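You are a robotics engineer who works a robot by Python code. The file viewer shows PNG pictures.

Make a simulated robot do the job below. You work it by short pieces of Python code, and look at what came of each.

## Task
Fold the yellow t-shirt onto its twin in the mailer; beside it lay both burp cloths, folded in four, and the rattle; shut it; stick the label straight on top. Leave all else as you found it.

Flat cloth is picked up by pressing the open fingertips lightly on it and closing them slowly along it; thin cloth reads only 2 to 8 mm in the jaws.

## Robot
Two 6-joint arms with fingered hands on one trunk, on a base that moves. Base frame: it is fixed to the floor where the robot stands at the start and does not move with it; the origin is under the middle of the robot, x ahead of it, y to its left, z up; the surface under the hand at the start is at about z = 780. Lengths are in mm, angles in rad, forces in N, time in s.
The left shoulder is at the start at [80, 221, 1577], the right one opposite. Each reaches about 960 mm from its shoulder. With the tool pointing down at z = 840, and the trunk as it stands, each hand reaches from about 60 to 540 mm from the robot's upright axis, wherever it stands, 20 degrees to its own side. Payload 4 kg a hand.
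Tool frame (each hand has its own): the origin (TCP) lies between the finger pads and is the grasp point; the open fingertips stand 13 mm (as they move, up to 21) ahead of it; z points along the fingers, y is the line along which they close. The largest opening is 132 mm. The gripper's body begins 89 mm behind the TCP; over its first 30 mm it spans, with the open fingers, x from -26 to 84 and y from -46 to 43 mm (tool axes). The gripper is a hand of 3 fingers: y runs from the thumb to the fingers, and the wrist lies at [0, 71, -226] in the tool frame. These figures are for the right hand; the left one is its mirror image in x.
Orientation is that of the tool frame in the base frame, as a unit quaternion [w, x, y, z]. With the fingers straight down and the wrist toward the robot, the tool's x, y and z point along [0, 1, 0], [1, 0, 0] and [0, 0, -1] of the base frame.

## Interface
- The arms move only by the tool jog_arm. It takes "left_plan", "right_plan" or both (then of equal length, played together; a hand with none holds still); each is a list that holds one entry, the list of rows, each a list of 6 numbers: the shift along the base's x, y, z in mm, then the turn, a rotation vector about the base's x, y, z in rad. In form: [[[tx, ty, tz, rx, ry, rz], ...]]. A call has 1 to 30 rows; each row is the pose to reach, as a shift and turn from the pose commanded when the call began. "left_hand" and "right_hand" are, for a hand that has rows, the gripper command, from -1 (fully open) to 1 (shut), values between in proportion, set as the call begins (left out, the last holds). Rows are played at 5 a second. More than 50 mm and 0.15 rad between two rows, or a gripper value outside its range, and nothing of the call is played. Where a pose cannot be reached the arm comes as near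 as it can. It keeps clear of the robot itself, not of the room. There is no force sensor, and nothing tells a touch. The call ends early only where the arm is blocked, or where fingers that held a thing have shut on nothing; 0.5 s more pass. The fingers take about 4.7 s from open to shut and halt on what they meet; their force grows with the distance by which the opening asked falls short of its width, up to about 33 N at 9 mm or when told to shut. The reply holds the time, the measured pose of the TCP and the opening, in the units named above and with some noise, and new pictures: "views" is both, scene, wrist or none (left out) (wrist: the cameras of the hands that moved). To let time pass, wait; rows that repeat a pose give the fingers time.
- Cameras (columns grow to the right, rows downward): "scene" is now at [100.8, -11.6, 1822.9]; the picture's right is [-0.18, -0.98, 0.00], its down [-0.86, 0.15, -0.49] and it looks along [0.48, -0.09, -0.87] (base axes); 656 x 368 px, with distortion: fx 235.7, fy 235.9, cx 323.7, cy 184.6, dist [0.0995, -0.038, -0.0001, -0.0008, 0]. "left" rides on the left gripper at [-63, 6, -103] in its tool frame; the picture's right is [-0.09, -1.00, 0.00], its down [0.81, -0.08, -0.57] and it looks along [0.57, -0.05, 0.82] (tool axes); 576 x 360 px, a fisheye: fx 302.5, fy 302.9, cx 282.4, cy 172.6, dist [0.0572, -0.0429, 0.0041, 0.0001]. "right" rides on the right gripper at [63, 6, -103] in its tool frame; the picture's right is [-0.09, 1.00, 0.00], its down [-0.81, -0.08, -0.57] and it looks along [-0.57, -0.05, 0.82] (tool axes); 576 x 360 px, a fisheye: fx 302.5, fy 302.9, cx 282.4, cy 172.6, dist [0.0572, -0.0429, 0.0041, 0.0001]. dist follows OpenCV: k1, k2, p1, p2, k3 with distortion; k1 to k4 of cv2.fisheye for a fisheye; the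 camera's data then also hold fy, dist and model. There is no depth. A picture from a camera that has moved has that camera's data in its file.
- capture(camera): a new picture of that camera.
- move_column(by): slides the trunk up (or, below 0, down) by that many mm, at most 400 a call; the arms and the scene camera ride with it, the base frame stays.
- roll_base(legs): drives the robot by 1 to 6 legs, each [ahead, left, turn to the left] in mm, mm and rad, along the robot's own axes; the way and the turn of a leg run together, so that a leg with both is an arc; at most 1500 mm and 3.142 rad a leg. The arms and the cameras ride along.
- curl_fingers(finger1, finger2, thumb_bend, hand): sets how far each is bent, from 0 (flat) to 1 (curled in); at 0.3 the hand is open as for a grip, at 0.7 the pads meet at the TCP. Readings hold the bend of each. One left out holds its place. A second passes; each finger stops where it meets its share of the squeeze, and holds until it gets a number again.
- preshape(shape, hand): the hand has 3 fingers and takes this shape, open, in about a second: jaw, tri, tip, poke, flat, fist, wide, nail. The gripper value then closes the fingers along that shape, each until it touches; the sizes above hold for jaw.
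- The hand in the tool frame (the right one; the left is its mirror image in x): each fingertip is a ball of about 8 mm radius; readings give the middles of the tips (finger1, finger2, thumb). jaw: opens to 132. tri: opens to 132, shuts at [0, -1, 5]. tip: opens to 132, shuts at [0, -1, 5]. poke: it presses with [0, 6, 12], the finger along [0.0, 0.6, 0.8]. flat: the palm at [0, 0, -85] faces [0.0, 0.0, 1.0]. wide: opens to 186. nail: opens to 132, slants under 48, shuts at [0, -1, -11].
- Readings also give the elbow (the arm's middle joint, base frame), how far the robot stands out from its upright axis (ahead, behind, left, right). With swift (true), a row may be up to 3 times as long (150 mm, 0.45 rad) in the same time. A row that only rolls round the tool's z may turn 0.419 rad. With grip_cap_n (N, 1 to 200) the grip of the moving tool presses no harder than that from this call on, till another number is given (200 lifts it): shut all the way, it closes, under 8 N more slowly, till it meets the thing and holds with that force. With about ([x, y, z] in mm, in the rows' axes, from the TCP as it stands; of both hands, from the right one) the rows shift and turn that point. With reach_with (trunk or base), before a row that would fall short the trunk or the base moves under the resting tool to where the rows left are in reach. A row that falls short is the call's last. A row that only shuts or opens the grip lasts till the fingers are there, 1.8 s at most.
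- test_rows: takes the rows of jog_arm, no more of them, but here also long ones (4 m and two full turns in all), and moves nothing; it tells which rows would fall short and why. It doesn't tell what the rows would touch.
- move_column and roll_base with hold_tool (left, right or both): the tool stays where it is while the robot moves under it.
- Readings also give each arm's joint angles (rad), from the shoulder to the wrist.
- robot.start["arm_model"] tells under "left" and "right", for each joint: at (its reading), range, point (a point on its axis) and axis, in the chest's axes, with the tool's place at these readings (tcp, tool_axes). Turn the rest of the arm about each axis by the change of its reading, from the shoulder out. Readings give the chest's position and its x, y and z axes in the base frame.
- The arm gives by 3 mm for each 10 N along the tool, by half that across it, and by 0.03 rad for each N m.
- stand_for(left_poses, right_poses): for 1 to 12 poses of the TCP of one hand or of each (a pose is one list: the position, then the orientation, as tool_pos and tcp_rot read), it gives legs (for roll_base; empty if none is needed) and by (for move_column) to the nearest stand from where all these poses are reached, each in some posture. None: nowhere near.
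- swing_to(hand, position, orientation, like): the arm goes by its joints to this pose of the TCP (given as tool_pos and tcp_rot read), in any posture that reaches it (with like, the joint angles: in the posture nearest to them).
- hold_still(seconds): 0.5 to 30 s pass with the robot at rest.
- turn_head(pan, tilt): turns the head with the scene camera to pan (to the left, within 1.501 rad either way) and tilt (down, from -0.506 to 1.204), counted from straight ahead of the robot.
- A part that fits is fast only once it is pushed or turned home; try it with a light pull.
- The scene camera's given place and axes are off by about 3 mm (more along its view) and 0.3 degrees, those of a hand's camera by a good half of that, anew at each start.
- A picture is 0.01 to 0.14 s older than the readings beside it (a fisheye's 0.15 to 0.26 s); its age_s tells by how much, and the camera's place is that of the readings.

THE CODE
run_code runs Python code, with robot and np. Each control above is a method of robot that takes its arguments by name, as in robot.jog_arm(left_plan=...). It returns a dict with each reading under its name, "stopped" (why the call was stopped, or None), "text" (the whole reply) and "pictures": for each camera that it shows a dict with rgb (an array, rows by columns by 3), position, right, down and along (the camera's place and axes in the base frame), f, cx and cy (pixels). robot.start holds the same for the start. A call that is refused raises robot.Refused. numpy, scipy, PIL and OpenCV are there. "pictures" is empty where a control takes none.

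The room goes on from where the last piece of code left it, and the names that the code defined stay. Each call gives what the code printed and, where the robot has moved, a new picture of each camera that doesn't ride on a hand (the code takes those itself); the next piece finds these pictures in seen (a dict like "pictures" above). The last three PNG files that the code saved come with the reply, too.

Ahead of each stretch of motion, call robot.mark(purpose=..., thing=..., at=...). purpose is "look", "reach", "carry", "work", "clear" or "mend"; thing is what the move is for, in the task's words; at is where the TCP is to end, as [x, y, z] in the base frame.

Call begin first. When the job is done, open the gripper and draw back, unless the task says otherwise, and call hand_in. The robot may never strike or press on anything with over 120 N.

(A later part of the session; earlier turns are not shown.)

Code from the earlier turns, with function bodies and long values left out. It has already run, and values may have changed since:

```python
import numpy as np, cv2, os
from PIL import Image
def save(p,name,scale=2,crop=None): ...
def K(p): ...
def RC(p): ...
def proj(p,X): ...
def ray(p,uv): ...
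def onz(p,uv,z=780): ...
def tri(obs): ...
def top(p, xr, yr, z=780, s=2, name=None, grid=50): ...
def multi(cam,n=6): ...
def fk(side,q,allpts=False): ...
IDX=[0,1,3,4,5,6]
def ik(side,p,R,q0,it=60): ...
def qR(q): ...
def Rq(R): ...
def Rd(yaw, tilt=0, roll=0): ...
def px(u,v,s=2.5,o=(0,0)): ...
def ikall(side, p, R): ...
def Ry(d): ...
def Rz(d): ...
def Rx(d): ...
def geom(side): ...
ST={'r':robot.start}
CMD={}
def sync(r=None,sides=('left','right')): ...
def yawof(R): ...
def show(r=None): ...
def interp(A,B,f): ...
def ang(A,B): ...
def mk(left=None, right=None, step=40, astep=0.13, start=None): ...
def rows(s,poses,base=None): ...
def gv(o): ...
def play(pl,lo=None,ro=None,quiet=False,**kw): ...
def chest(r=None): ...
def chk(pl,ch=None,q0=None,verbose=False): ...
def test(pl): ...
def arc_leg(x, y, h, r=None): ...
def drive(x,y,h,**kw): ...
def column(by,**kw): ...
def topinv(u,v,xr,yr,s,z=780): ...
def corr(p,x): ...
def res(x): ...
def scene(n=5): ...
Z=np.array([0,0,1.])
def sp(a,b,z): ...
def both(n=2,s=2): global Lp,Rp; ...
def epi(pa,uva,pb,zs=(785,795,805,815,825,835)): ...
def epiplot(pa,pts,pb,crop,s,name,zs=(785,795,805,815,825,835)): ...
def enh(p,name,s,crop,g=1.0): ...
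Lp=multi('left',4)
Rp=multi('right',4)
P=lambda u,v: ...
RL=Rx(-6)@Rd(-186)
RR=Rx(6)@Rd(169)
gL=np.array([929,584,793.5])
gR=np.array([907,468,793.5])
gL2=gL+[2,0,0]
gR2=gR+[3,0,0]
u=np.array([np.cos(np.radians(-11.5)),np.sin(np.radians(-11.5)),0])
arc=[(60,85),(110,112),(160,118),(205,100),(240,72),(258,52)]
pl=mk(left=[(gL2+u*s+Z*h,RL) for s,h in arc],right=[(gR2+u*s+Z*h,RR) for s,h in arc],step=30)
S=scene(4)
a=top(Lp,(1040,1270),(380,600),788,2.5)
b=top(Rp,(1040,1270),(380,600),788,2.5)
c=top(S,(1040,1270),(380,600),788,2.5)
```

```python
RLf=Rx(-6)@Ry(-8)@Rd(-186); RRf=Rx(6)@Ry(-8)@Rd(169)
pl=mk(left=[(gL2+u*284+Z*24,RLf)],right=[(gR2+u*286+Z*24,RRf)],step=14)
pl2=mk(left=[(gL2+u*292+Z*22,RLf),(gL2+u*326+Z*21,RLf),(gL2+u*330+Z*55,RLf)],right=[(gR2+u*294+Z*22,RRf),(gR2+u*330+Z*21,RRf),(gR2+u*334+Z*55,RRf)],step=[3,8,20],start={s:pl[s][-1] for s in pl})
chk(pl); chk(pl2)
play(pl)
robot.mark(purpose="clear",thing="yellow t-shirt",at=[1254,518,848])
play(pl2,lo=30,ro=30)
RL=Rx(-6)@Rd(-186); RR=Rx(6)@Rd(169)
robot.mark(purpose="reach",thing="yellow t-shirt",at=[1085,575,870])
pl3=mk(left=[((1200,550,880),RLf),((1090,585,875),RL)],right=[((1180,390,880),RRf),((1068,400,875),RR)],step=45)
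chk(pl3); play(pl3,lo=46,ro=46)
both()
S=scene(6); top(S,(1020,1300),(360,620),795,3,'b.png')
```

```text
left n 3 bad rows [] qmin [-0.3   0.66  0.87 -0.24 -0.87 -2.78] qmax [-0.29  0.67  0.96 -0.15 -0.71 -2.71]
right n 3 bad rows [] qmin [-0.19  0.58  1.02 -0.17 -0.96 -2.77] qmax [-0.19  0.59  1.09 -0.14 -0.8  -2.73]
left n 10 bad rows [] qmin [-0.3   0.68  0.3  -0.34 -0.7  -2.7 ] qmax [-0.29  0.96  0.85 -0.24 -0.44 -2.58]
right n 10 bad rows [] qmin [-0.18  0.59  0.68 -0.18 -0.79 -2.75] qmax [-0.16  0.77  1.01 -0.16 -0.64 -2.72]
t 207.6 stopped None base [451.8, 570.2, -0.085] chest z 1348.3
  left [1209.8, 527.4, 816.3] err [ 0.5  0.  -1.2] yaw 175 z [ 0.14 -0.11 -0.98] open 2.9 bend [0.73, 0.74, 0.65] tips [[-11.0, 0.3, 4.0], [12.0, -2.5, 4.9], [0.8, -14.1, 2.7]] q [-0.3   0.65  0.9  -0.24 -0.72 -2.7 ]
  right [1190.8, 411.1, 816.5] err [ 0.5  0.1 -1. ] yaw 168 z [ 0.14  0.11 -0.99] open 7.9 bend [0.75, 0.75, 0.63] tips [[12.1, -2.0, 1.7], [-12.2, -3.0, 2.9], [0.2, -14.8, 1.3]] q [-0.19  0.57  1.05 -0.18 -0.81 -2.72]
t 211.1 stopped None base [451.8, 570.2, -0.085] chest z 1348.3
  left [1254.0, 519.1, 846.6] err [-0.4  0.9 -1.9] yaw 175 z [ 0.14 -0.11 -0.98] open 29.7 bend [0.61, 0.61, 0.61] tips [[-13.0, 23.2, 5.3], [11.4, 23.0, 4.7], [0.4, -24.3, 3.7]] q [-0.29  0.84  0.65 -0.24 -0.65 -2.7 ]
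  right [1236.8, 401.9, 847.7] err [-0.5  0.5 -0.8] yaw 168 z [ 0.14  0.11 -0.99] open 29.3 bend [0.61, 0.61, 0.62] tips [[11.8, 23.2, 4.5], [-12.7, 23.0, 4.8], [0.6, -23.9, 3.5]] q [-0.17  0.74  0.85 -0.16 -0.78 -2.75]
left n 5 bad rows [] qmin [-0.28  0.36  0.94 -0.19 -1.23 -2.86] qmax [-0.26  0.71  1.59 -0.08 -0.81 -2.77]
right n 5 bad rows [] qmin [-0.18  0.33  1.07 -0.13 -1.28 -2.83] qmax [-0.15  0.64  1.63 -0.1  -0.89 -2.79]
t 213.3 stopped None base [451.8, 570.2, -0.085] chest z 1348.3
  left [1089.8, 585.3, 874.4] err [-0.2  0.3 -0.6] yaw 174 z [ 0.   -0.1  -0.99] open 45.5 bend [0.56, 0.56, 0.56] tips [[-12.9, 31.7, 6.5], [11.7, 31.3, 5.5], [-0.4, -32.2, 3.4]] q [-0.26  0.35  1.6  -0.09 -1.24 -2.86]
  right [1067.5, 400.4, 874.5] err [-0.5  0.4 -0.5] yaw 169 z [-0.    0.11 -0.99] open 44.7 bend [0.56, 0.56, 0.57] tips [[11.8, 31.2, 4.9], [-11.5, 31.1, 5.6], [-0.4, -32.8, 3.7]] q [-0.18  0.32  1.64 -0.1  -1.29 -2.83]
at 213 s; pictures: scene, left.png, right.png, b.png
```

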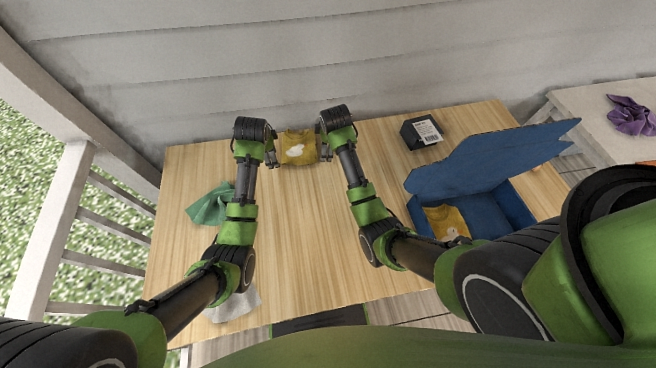

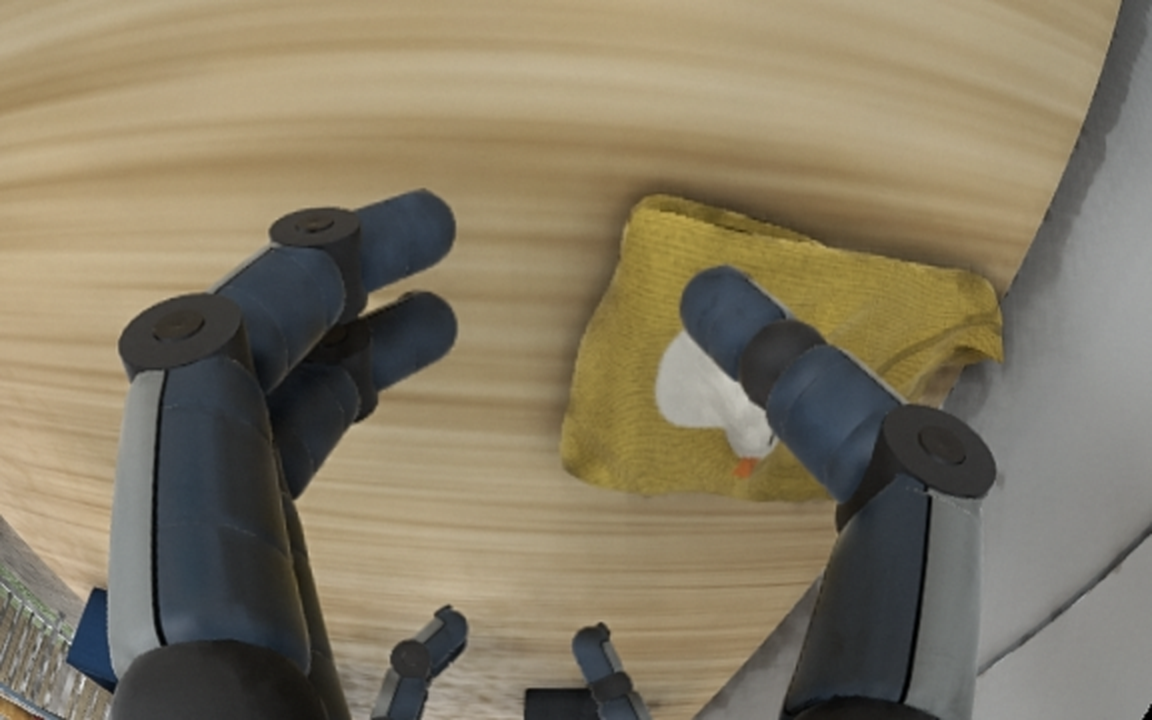

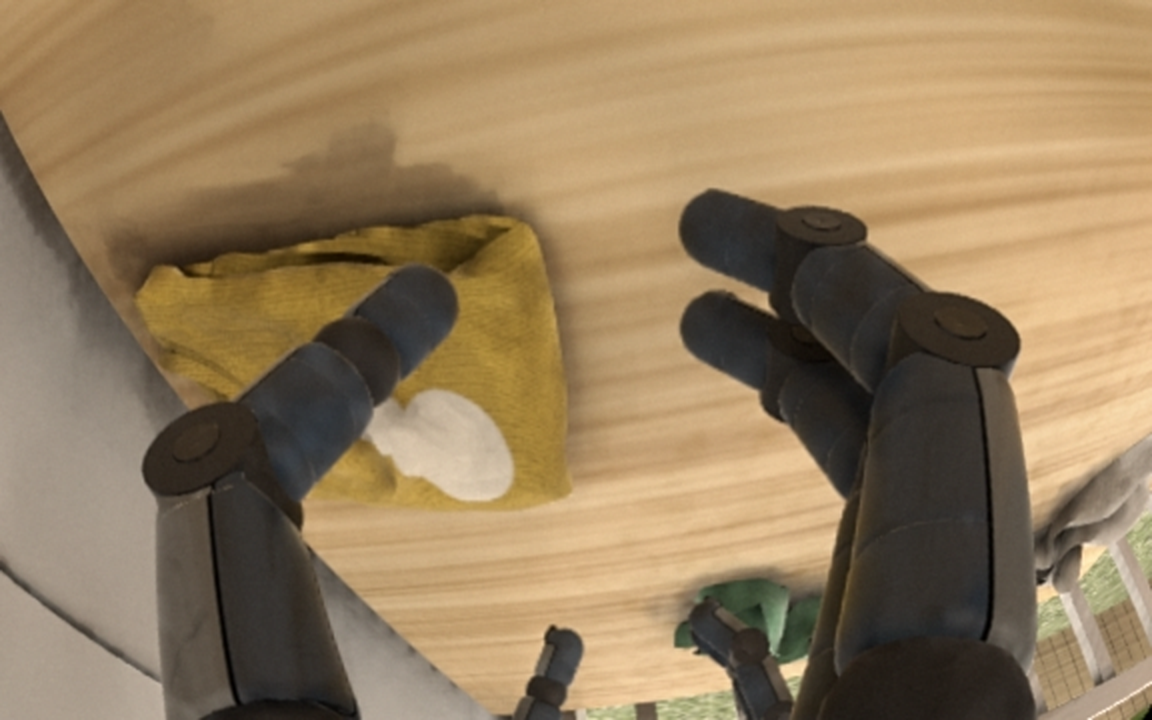

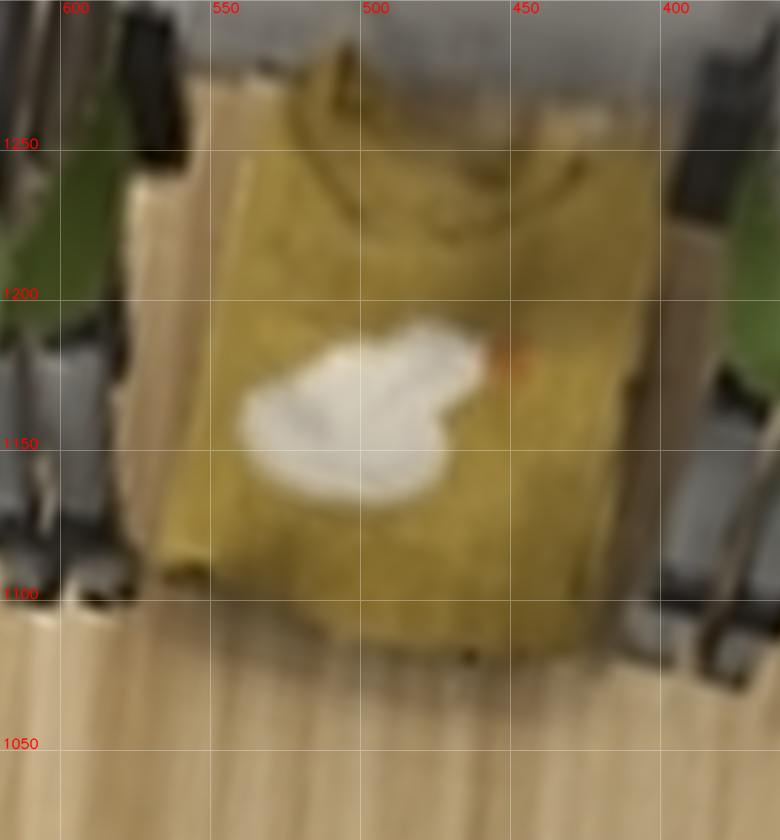

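```python
for n,l,r in [('Lc',(640,200),(571,488)),('Rc',(562,462),(528,224)),('duckb',(655,380),(512,455))]:
    print(n,tri([(Lp,P(*l)),(Rp,P(*r))]))
a=top(Lp,(1040,1290),(380,600),792,2.5); b=top(Rp,(1040,1290),(380,600),792,2.5); c=top(S,(1040,1290),(380,600),792,2.5)
Image.fromarray(np.hstack([a,b,c])).save('b.png')
c0,Rc0=chest(); print(c0,Rc0, ST['r']['trunk travel left (down, up)'])
M=robot.start['arm_model']
for s in M: print(s,[ (j['range']) for j in M[s]['joints']] if isinstance(M[s],dict) and 'joints' in M[s] else M[s])
```

```text
Lc (array([1113. ,  568.4,  792.2]), array([1.3, 1.3]))
Rc (array([1086.8,  425.8,  786.2]), array([0.3, 0.3]))
duckb (array([1121. ,  508.7,  814.5]), array([0.5, 0.5]))
[ 455.7  571.8 1348.3] [[ 9.962e-01  8.760e-02  3.000e-03]
 [-8.760e-02  9.962e-01 -4.000e-04]
 [-3.000e-03  1.000e-04  1.000e+00]] [-600.0, 240.0]
left {'at': [0.01606, 0.636, 0.0, 0.58818, -0.01117, -1.92021, -0.01658], 'range': [[-1.8675, 1.8675], [-1.15192, 2.16421], [0.0, 0.0], [0.03491, 2.56563], [-2.86234, 2.86234], [-2.00713, 2.00713], [-3.00197, 3.00197]], 'point': [[74.6, 220.8, 104.0], [74.9, 220.8, 0.4], [142.0, 221.9, -89.9], [329.1, 224.9, -277.9], [419.3, 226.3, -350.5], [638.3, 229.9, -428.8], [593.6, 229.9, -482.7]], 'axis': [[-0.0032, 0.0, 1.0], [0.0161, -0.9999, 0.0], [0.0, 0.0, 0.0], [0.0161, -0.9999, 0.0], [-0.9415, -0.0152, 0.3368], [0.0124, -0.9999, -0.0104], [0.6388, -0.0001, 0.7693]], 'slides': [False, False, False, False, False, False, False], 'tcp': [568.7, 229.8, -654.8], 'tool_axes': [[0.0004, 1.0, -0.0002], [1.0, -0.0004, 0.0051], [0.0051, -0.0002, -1.0]]}
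right {'at': [-0.01466, 0.42778, 0.0, 0.89239, 0.01047, -2.01673, 0.01536], 'range': [[-1.8675, 1.8675], [-1.15192, 2.16421], [0.0, 0.0], [0.03491, 2.56563], [-2.86234, 2.86234], [-2.00713, 2.00713], [-3.00197, 3.00197]], 'point': [[74.6, -220.9, 104.0], [74.9, -220.9, 0.4], [121.9, -220.2, -101.8], [266.1, -218.1, -324.5], [362.9, -216.7, -388.1], [588.3, -213.4, -445.0], [543.6, -213.4, -498.9]], 'axis': [[0.0032, 0.0, -1.0], [0.0146, -0.9999, 0.0], [0.0, 0.0, 0.0], [0.0146, -0.9999, 0.0], [0.9694, 0.0141, -0.2449], [0.012, -0.9999, -0.0102], [-0.6391, 0.0002, -0.7691]], 'slides': [False, False, False, False, False, False, False], 'tcp': [518.7, -213.3, -671.0], 'tool_axes': [[-0.0003, 1.0, 0.0004], [1.0, 0.0003, 0.0048], [0.0048, 0.0004, -1.0]]}
at 213 s; pictures: b.png
```

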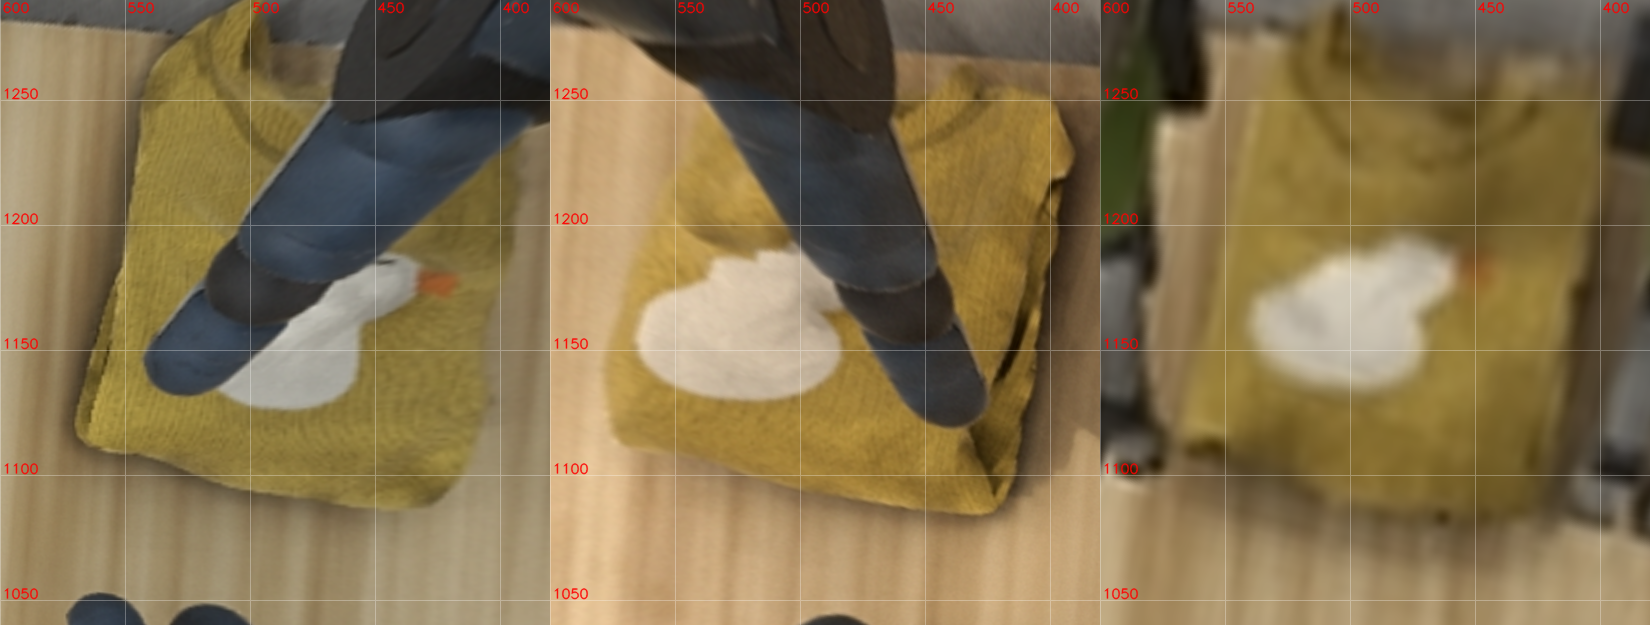

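```python
HB=-4.4
e1=np.array([np.cos(np.radians(HB)),np.sin(np.radians(HB)),0]); e2=np.array([-e1[1],e1[0],0]); FL=np.array([608,172,0.])
def Bx(a,b,z): return FL+e1*a+e2*b+Z*z
def RB(yaw=180,fwd=0,side=0): return Rz(HB)@Rx(side)@Ry(-fwd)@Rd(yaw)
def ch_at(x,y,h,z): return (np.array([x+4*np.cos(h),y+4*np.sin(h),z]),Rz(np.degrees(h))@Rz(4.9+0.12)@Rc0)
way=[(110,1075,25),(170,1010,28),(172,965,28),(140,920,18),(90,875,0),(42,845,-18)]
for bx,bz in [(230,1450),(230,1500),(260,1500),(200,1500),(230,1550)]:
    print(bx,bz)
    L=[(Bx(a,-46,z),RB(-178,f,-4)) for a,z,f in way]; R_=[(Bx(a,-144,z),RB(176,f,14)) for a,z,f in way]
    Q=chk({'left':L,'right':R_},ch_at(bx,105,-0.077,bz))
print(np.round(Q['left'][:,IDX],2)); print(np.round(Q['right'][:,IDX],2))
```

```text
230 1450
left n 6 bad rows [] qmin [-0.59 -0.12  1.73 -0.65 -1.33 -2.65] qmax [-0.44 -0.03  2.33 -0.12 -0.82 -2.37]
right n 6 bad rows [] qmin [-0.51 -0.15  1.75 -0.53 -1.26 -2.69] qmax [-0.34 -0.06  2.36  0.05 -0.75 -2.29]
230 1500
left n 6 bad rows [] qmin [-0.59 -0.18  1.57 -0.74 -1.19 -2.63] qmax [-0.44 -0.02  2.23 -0.13 -0.71 -2.24]
right n 6 bad rows [] qmin [-0.51 -0.22  1.6  -0.63 -1.12 -2.7 ] qmax [-0.34 -0.05  2.25  0.05 -0.63 -2.16]
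260 1500
left n 6 bad rows [] qmin [-0.65 -0.24  1.65 -0.8  -1.2  -2.59] qmax [-0.48 -0.09  2.29 -0.15 -0.74 -2.18]
right n 6 bad rows [] qmin [-0.56 -0.29  1.67 -0.68 -1.12 -2.67] qmax [-0.37 -0.13  2.32  0.04 -0.65 -2.11]
200 1500
left n 6 bad rows [] qmin [-0.53 -0.11  1.49 -0.7  -1.18 -2.67] qmax [-0.4   0.05  2.17 -0.12 -0.68 -2.29]
right n 6 bad rows [] qmin [-0.47 -0.14  1.51 -0.59 -1.11 -2.72] qmax [-0.32  0.02  2.19  0.06 -0.61 -2.2 ]
230 1550
left n 6 bad rows [] qmin [-0.59 -0.22  1.39 -0.88 -1.04 -2.61] qmax [-0.44  0.01  2.12 -0.14 -0.61 -2.07]
right n 6 bad rows [] qmin [-0.51 -0.26  1.41 -0.77 -0.97 -2.71] qmax [-0.34 -0.02  2.14  0.05 -0.52 -1.99]
[[-0.59 -0.22  2.12 -0.66 -0.95 -2.36]
 [-0.5  -0.12  1.81 -0.76 -0.7  -2.22]
 [-0.5  -0.11  1.67 -0.88 -0.61 -2.07]
 [-0.5  -0.11  1.61 -0.68 -0.67 -2.21]
 [-0.47 -0.07  1.53 -0.36 -0.85 -2.46]
 [-0.44  0.01  1.39 -0.14 -1.04 -2.61]]
[[-0.51 -0.26  2.14 -0.54 -0.86 -2.27]
 [-0.44 -0.15  1.83 -0.64 -0.62 -2.14]
 [-0.43 -0.14  1.69 -0.77 -0.52 -1.99]
 [-0.42 -0.14  1.63 -0.52 -0.56 -2.2 ]
 [-0.38 -0.1   1.55 -0.15 -0.75 -2.53]
 [-0.34 -0.02  1.41  0.05 -0.97 -2.71]]
at 213 s; pictures: none, as the robot has not moved
```

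```python
RL=Rx(-8)@Ry(-4)@Rd(-186); RR=Rx(9)@Ry(-4)@Rd(170)
gL=np.array([1114,540,794.]); gR=np.array([1094,442,794.])
robot.mark(purpose="reach",thing="yellow t-shirt",at=[float(v) for v in gL])
pl=mk(left=[(gL+[0,5,32],RL),(gL,RL)],right=[(gR+[0,-5,32],RR),(gR,RR)],step=[35,12])
chk(pl); test(pl)
play(pl,lo=46,ro=46)
both()
```

```text
left n 5 bad rows [] qmin [-0.32  0.37  1.28 -0.16 -1.11 -2.82] qmax [-0.29  0.39  1.49 -0.11 -0.89 -2.73]
right n 5 bad rows [] qmin [-0.24  0.33  1.37 -0.12 -1.17 -2.79] qmax [-0.2   0.34  1.54 -0.1  -0.96 -2.72]
every row is in reach
left fingertips at the last pose, as now bent (base frame): [[1085.0, 554.0, 783.0], [1082.0, 531.0, 787.0], [1146.0, 537.0, 792.0]]
right fingertips at the last pose, as now bent (base frame): [[1062.0, 437.0, 785.0], [1066.0, 461.0, 789.0], [1126.0, 437.0, 791.0]]
t 214.9 stopped None base [451.8, 570.2, -0.085] chest z 1348.7
  left [1113.3, 540.8, 798.7] err [-0.7  0.8  4.7] yaw 175 z [ 0.07 -0.13 -0.99] open 46.4 bend [0.56, 0.56, 0.56] tips [[-12.6, 31.6, 5.1], [11.7, 31.3, 5.5], [-0.4, -32.2, 3.4]] q [-0.32  0.38  1.31 -0.17 -0.91 -2.73]
  right [1093.5, 441.7, 798.1] err [-0.5 -0.3  4.1] yaw 170 z [ 0.08  0.15 -0.99] open 45.3 bend [0.56, 0.56, 0.56] tips [[12.3, 30.0, 5.3], [-11.5, 31.1, 5.6], [-0.5, -30.8, 3.8]] q [-0.24  0.32  1.39 -0.13 -0.96 -2.72]
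at 215 s; pictures: scene, left.png, right.png
```

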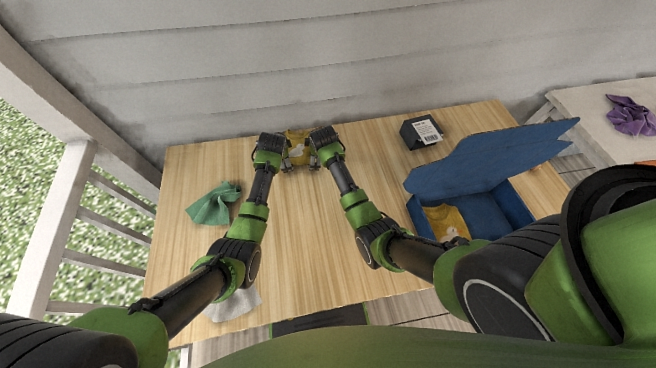

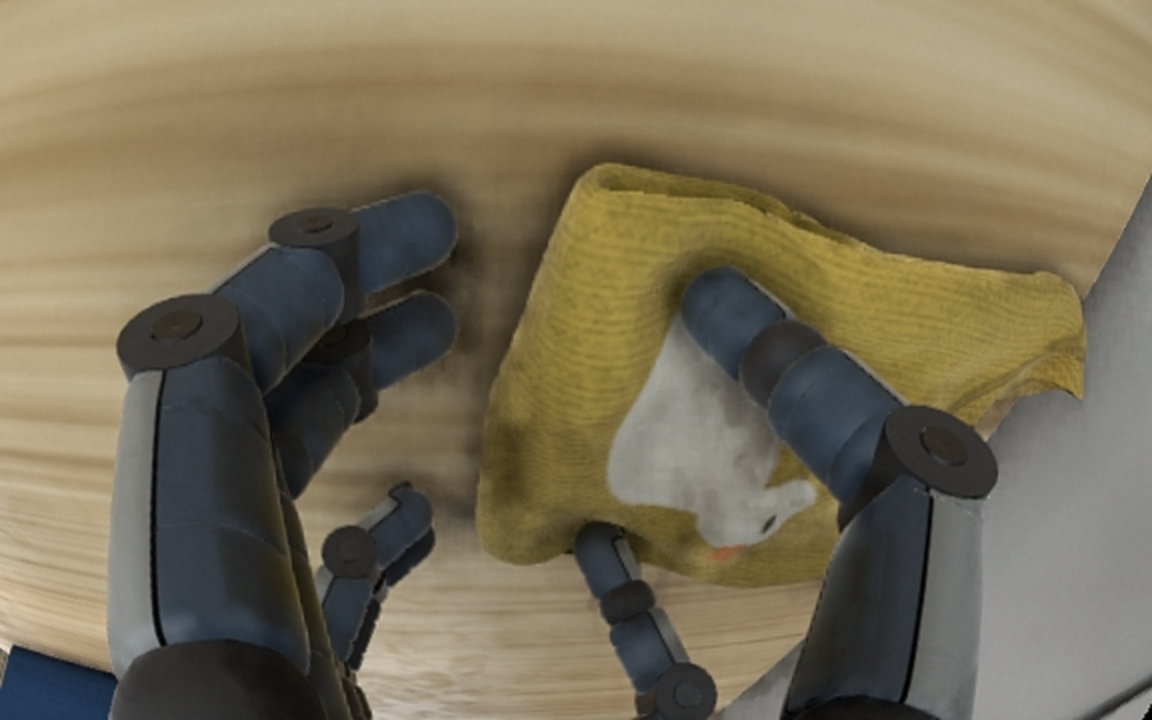

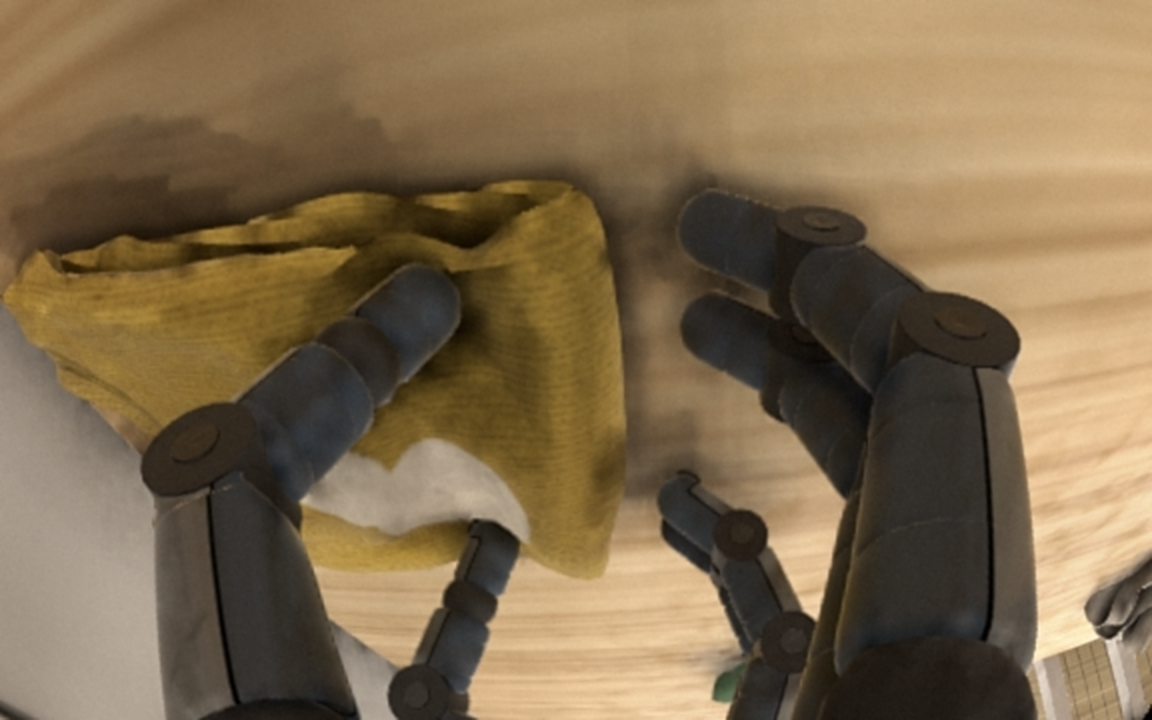

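```python
robot.mark(purpose="carry",thing="yellow t-shirt",at=[float(v) for v in Bx(42,-46,845)])
gL2=gL+[2,0,1.5]; gR2=gR+[2,0,1.5]
play({'left':[(gL2,RL)]*9,'right':[(gR2,RR)]*9},lo=0,ro=0)
RL1=Rx(-8)@Ry(-10)@Rd(-186); RR1=Rx(9)@Ry(-10)@Rd(170)
pl=mk(left=[(gL2+Z*25,RL),(gL2-u*15+Z*75,RL1)],right=[(gR2+Z*25,RR),(gR2-u*15+Z*75,RR1)],step=[12,25])
play(pl)
both()
```

```text
t 217.4 stopped None base [451.8, 570.2, -0.085] chest z 1348.4
  left [1115.7, 539.8, 798.3] err [-0.3 -0.2  2.8] yaw 175 z [ 0.08 -0.14 -0.99] open 15.4 bend [0.71, 0.72, 0.58] tips [[-12.6, 5.8, 5.2], [12.2, 2.6, 6.4], [0.5, -29.6, 4.1]] q [-0.32  0.38  1.3  -0.17 -0.9  -2.73]
  right [1095.7, 442.6, 798.8] err [-0.3  0.6  3.3] yaw 170 z [ 0.08  0.15 -0.99] open 9.5 bend [0.71, 0.72, 0.6] tips [[12.5, 4.3, 5.8], [-11.7, 1.9, 5.7], [-1.1, -24.9, 3.7]] q [-0.24  0.33  1.39 -0.12 -0.96 -2.72]
t 220.1 stopped None base [451.8, 570.2, -0.085] chest z 1348.3
  left [1100.7, 543.3, 869.5] err [-0.6  0.3 -1. ] yaw 175 z [ 0.17 -0.13 -0.98] open 11.0 bend [0.75, 0.75, 0.6] tips [[-12.5, -2.8, 2.7], [11.3, -3.7, 2.8], [-0.1, -21.9, 2.0]] q [-0.35  0.31  1.6  -0.22 -1.04 -2.72]
  right [1081.4, 445.5, 870.3] err [ 0.1  0.5 -0.2] yaw 168 z [ 0.17  0.15 -0.97] open 9.5 bend [0.73, 0.74, 0.61] tips [[11.4, 0.0, 2.5], [-11.8, -1.8, 3.9], [0.4, -20.3, 1.3]] q [-0.26  0.26  1.67 -0.16 -1.09 -2.7 ]
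at 220 s; pictures: scene, left.png, right.png
```

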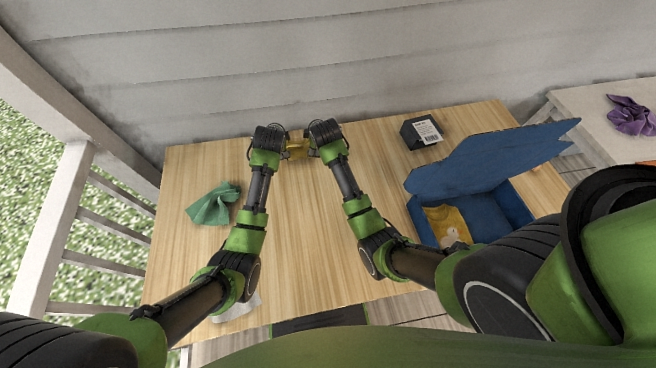

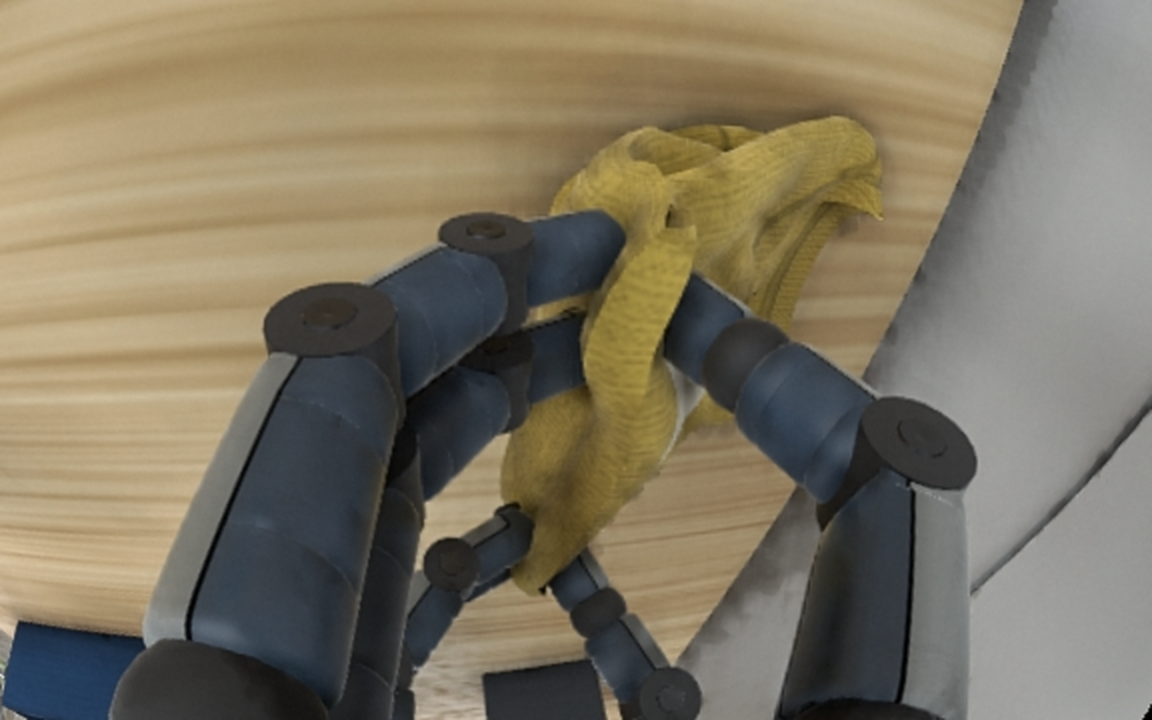

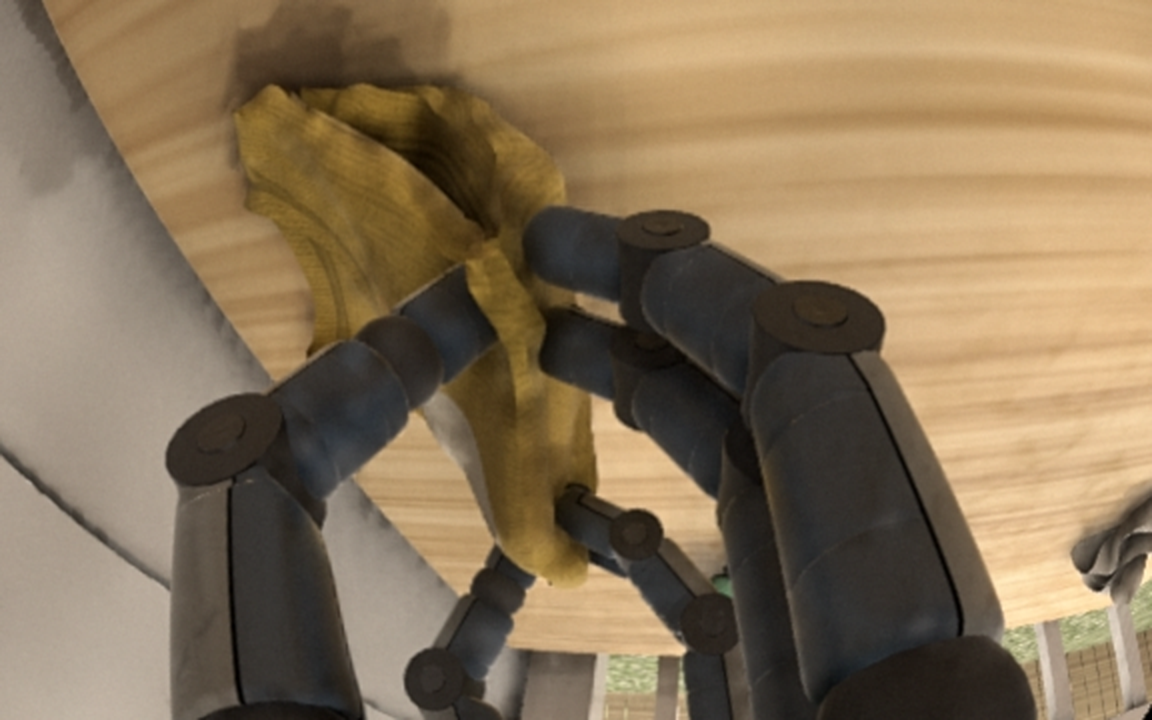

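```python
def rel2w(p,R,fr,to):
    # pose given for base pose fr -> the same pose relative to the robot at base pose to
    Rr=Rz(np.degrees(to[2]-fr[2])); return (Rr@(np.array(p,float)-[fr[0],fr[1],0])+[to[0],to[1],0],Rr@R)
B1=(230,105,np.radians(HB)); B0=ST['r']['robot x, y, heading']
cl=rel2w(Bx(110,-46,1075-122),RB(-178,22,-5),B1,B0); cr=rel2w(Bx(110,-145,1075-122),RB(176,22,13),B1,B0)
mid=lambda s,c:(CMD[s][0]*0.65+c[0]*0.35+Z*35, interp(CMD[s],c,0.4)[1])
pl=mk(left=[mid('left',cl),cl],right=[mid('right',cr),cr],step=32)
chk(pl); test(pl)
play(pl)
column(122)
S=scene(3); save(S,'a.png',2)
both()
```

```text
left n 7 bad rows [] qmin [-0.56 -0.11  1.71 -0.51 -1.21 -2.72] qmax [-0.36  0.27  2.29 -0.24 -1.08 -2.56]
right n 7 bad rows [] qmin [-0.49 -0.15  1.78 -0.4  -1.21 -2.69] qmax [-0.27  0.22  2.31 -0.17 -1.12 -2.48]
every row is in reach
left fingertips at the last pose, as now bent (base frame): [[940.0, 591.0, 950.0], [940.0, 567.0, 952.0], [957.0, 579.0, 958.0]]
right fingertips at the last pose, as now bent (base frame): [[927.0, 470.0, 947.0], [933.0, 492.0, 952.0], [947.0, 476.0, 957.0]]
t 222.7 stopped None base [451.8, 570.2, -0.085] chest z 1348.3
  left [935.7, 579.1, 952.3] err [-0.3  0.2 -0.7] yaw 180 z [ 0.37 -0.11 -0.92] open 11.0 bend [0.75, 0.75, 0.6] tips [[-12.5, -2.8, 2.7], [11.3, -3.7, 2.8], [-0.1, -21.9, 2.0]] q [-0.57 -0.12  2.29 -0.52 -1.22 -2.55]
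  right [927.3, 481.3, 952.3] err [-0.3  1.  -0.7] yaw 166 z [ 0.39  0.18 -0.9 ] open 9.5 bend [0.74, 0.74, 0.61] tips [[11.4, 0.0, 2.5], [-11.8, -1.8, 3.9], [0.4, -20.3, 1.3]] q [-0.5  -0.15  2.32 -0.41 -1.15 -2.48]
t 225.0 stopped None base [451.8, 570.2, -0.085] chest z 1468.8
  left [936.3, 579.4, 1073.9] err [0. 0. 0.] yaw 180 z [ 0.37 -0.11 -0.92] open 11.0 bend [0.75, 0.75, 0.6] tips [[-12.5, -2.8, 2.7], [11.3, -3.7, 2.8], [-0.1, -21.9, 2.0]] q [-0.57 -0.12  2.3  -0.52 -1.22 -2.55]
  right [927.2, 480.7, 1073.5] err [0. 0. 0.] yaw 166 z [ 0.39  0.18 -0.9 ] open 9.5 bend [0.74, 0.74, 0.61] tips [[11.4, 0.0, 2.5], [-11.8, -1.8, 3.9], [0.4, -20.3, 1.3]] q [-0.49 -0.15  2.32 -0.41 -1.16 -2.48]
at 226 s; pictures: scene, a.png, left.png, right.png
```

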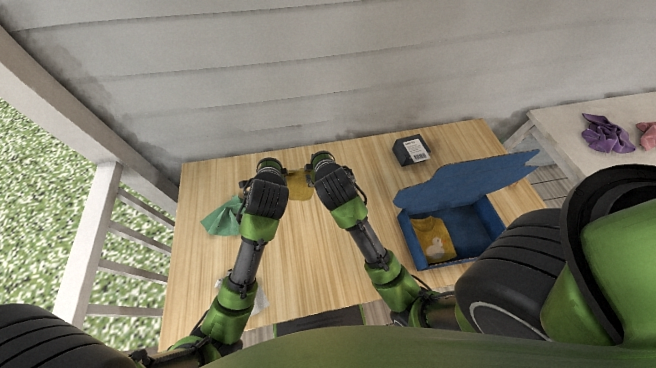

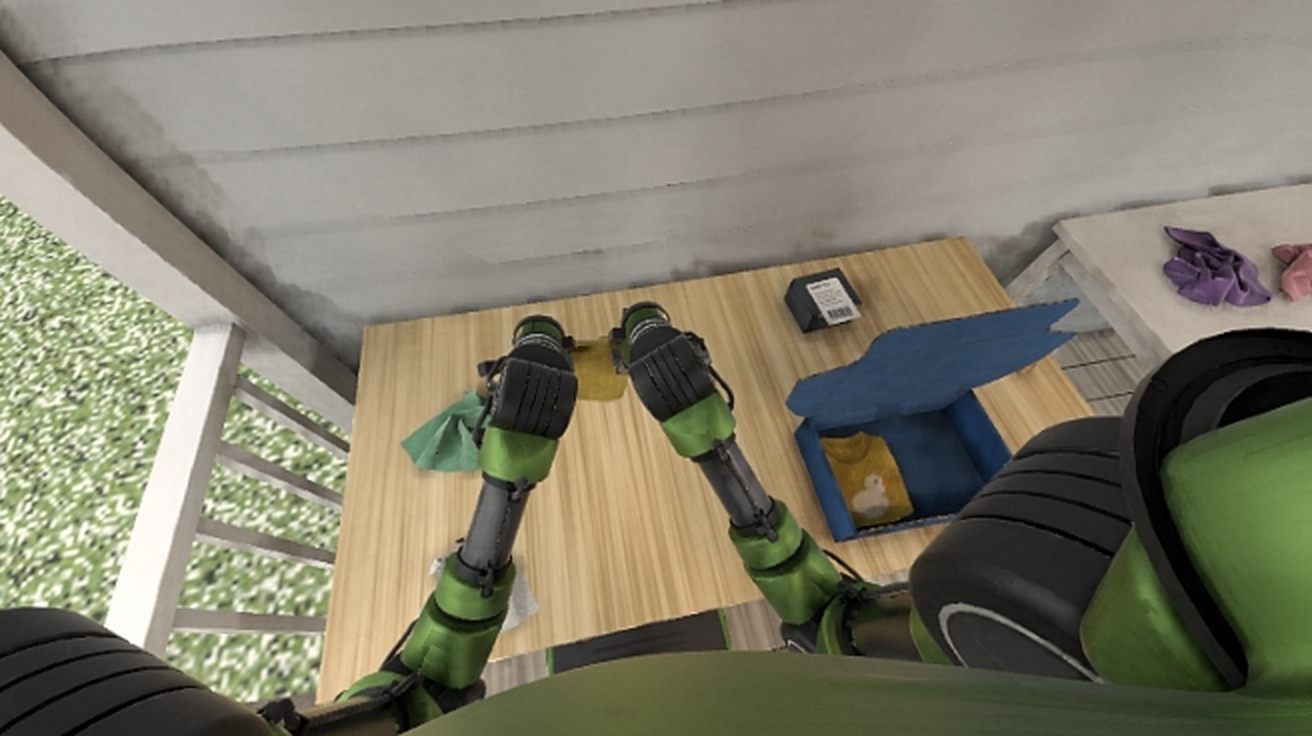

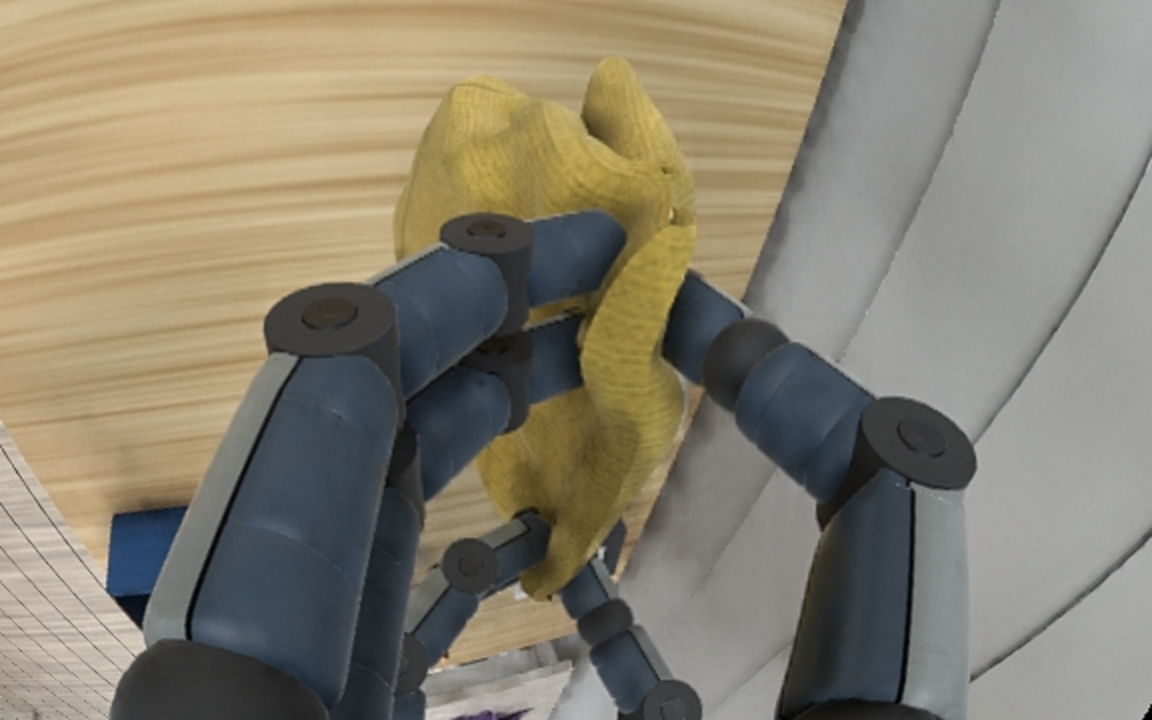

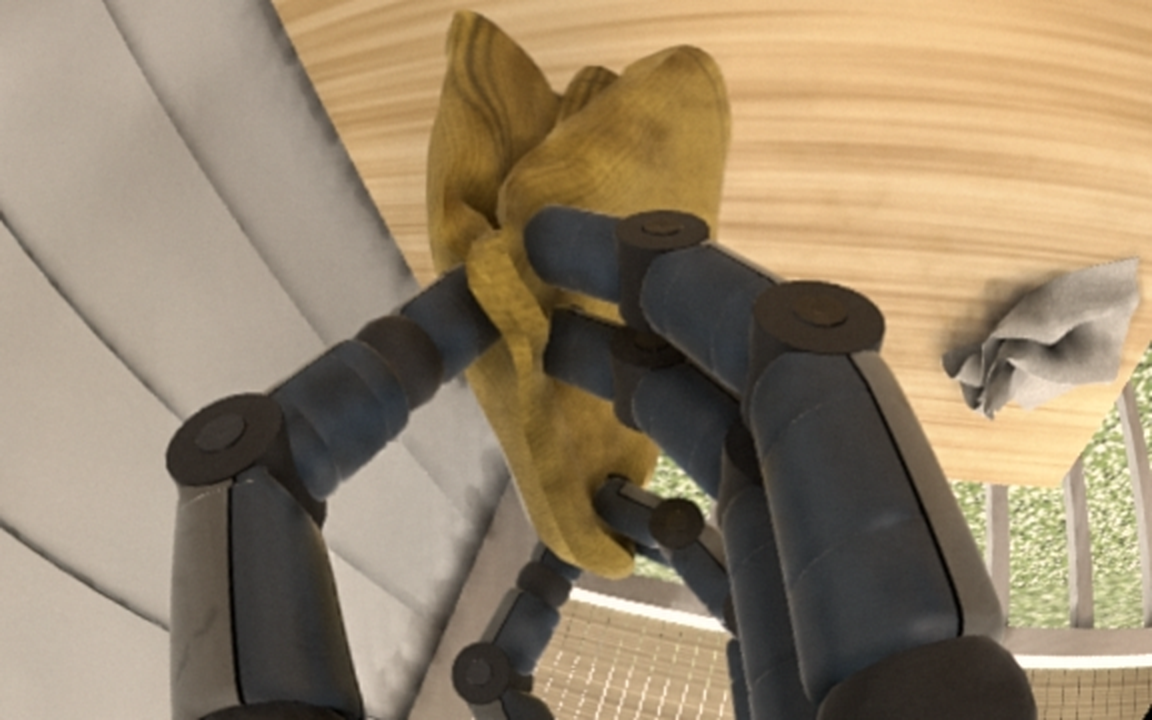

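```python
def at_dist(p,uv,c,d):
    r=ray(p,uv)[0]; o=p['position']-c; b=o@r; q=b*b-(o@o-d*d)
    return np.round(p['position']+r*(-b+np.sqrt(max(q,0)))-c,0)
cL=CMD['left'][0]; cR=CMD['right'][0]
for d in (110,130,150):
    print(d,'L collar',at_dist(Lp,P(612,58),cL,d),'L hem',at_dist(Lp,P(470,80),cL,d),at_dist(Lp,P(397,220),cL,d),'R collar',at_dist(Rp,P(465,12),cR,d),'R hem',at_dist(Rp,P(700,48),cR,d),'R mid',at_dist(Rp,P(595,68),cR,d))
enh(S,'a.png',10,(265,150,335,220),0.5)
cm=(cL+cR)/2
for d in (90,110,130): print(d,at_dist(S,P(598,401),cm,d))
```

```text
110 L collar [ 51.  24. -95.] L hem [   7.   14. -109.] [ -21.  -33. -103.] R collar [ 52. -41. -88.] R hem [ -10.   -7. -109.] R mid [  26.   -7. -107.]
130 L collar [  60.   19. -114.] L hem [  12.    7. -129.] [ -19.  -43. -121.] R collar [  65.  -36. -107.] R hem [  -5.    1. -130.] R mid [  34.    1. -125.]
150 L collar [  70.   14. -132.] L hem [  17.    1. -149.] [ -17.  -53. -139.] R collar [  76.  -32. -125.] R hem [   0.    8. -150.] R mid [  42.    8. -144.]
90 [-36.   6. -82.]
110 [ -24.    5. -107.]
130 [ -13.    5. -129.]
at 226 s; pictures: a.png
```

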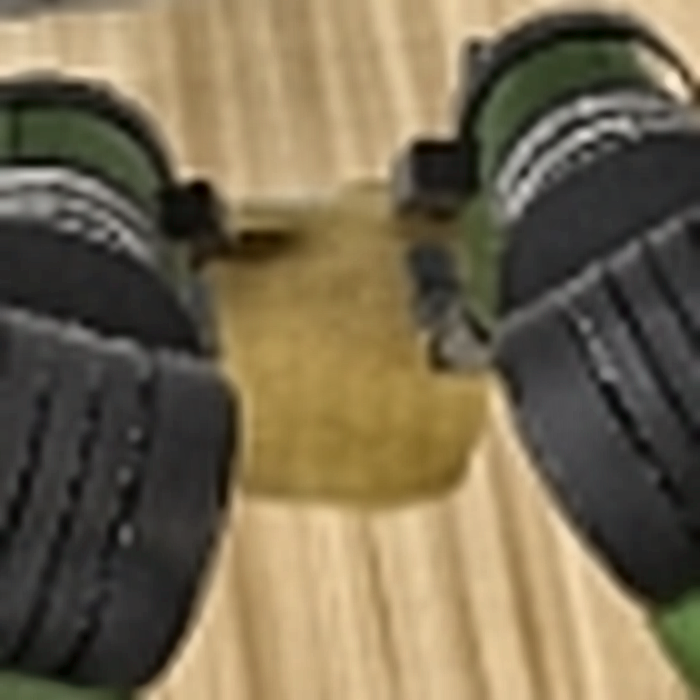

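```python
def legs_to(pts):
    x0,y0,h0=ST['r']['robot x, y, heading']; L=[]
    for x,y,h in pts:
        L.append(arc_leg(x,y,h,{'robot x, y, heading':(x0,y0,h0)})); x0,y0,h0=x,y,h
    return L
def drive2(pts,**kw):
    L=legs_to(pts); r=robot.roll_base(legs=L,**kw); ST['r']=r; sync(); print(np.round(L,2)); show(); return r
hb=np.radians(HB)
drive2([(235,490,-0.082),(205,107,hb)])
S=scene(5); save(S,'a.png',2)
both()
```

```text
[[-2.0936e+02 -9.8000e+01  0.0000e+00]
 [ 4.7000e-01 -3.8417e+02  1.0000e-02]]
t 232.6 stopped None base [207.1, 109.2, -0.072] chest z 1468.8
  left [688.5, 124.8, 1074.4] err [0. 0. 0.] yaw -179 z [ 0.37 -0.1  -0.92] open 11.0 bend [0.75, 0.75, 0.6] tips [[-12.5, -2.8, 2.7], [11.3, -3.7, 2.8], [-0.1, -21.9, 2.0]] q [-0.57 -0.12  2.3  -0.52 -1.22 -2.55]
  right [681.1, 26.3, 1074.2] err [0. 0. 0.] yaw 167 z [ 0.39  0.18 -0.9 ] open 9.5 bend [0.74, 0.74, 0.61] tips [[11.4, 0.0, 2.5], [-11.8, -1.8, 3.9], [0.4, -20.3, 1.3]] q [-0.49 -0.15  2.32 -0.41 -1.16 -2.48]
at 234 s; pictures: scene, a.png, left.png, right.png
```

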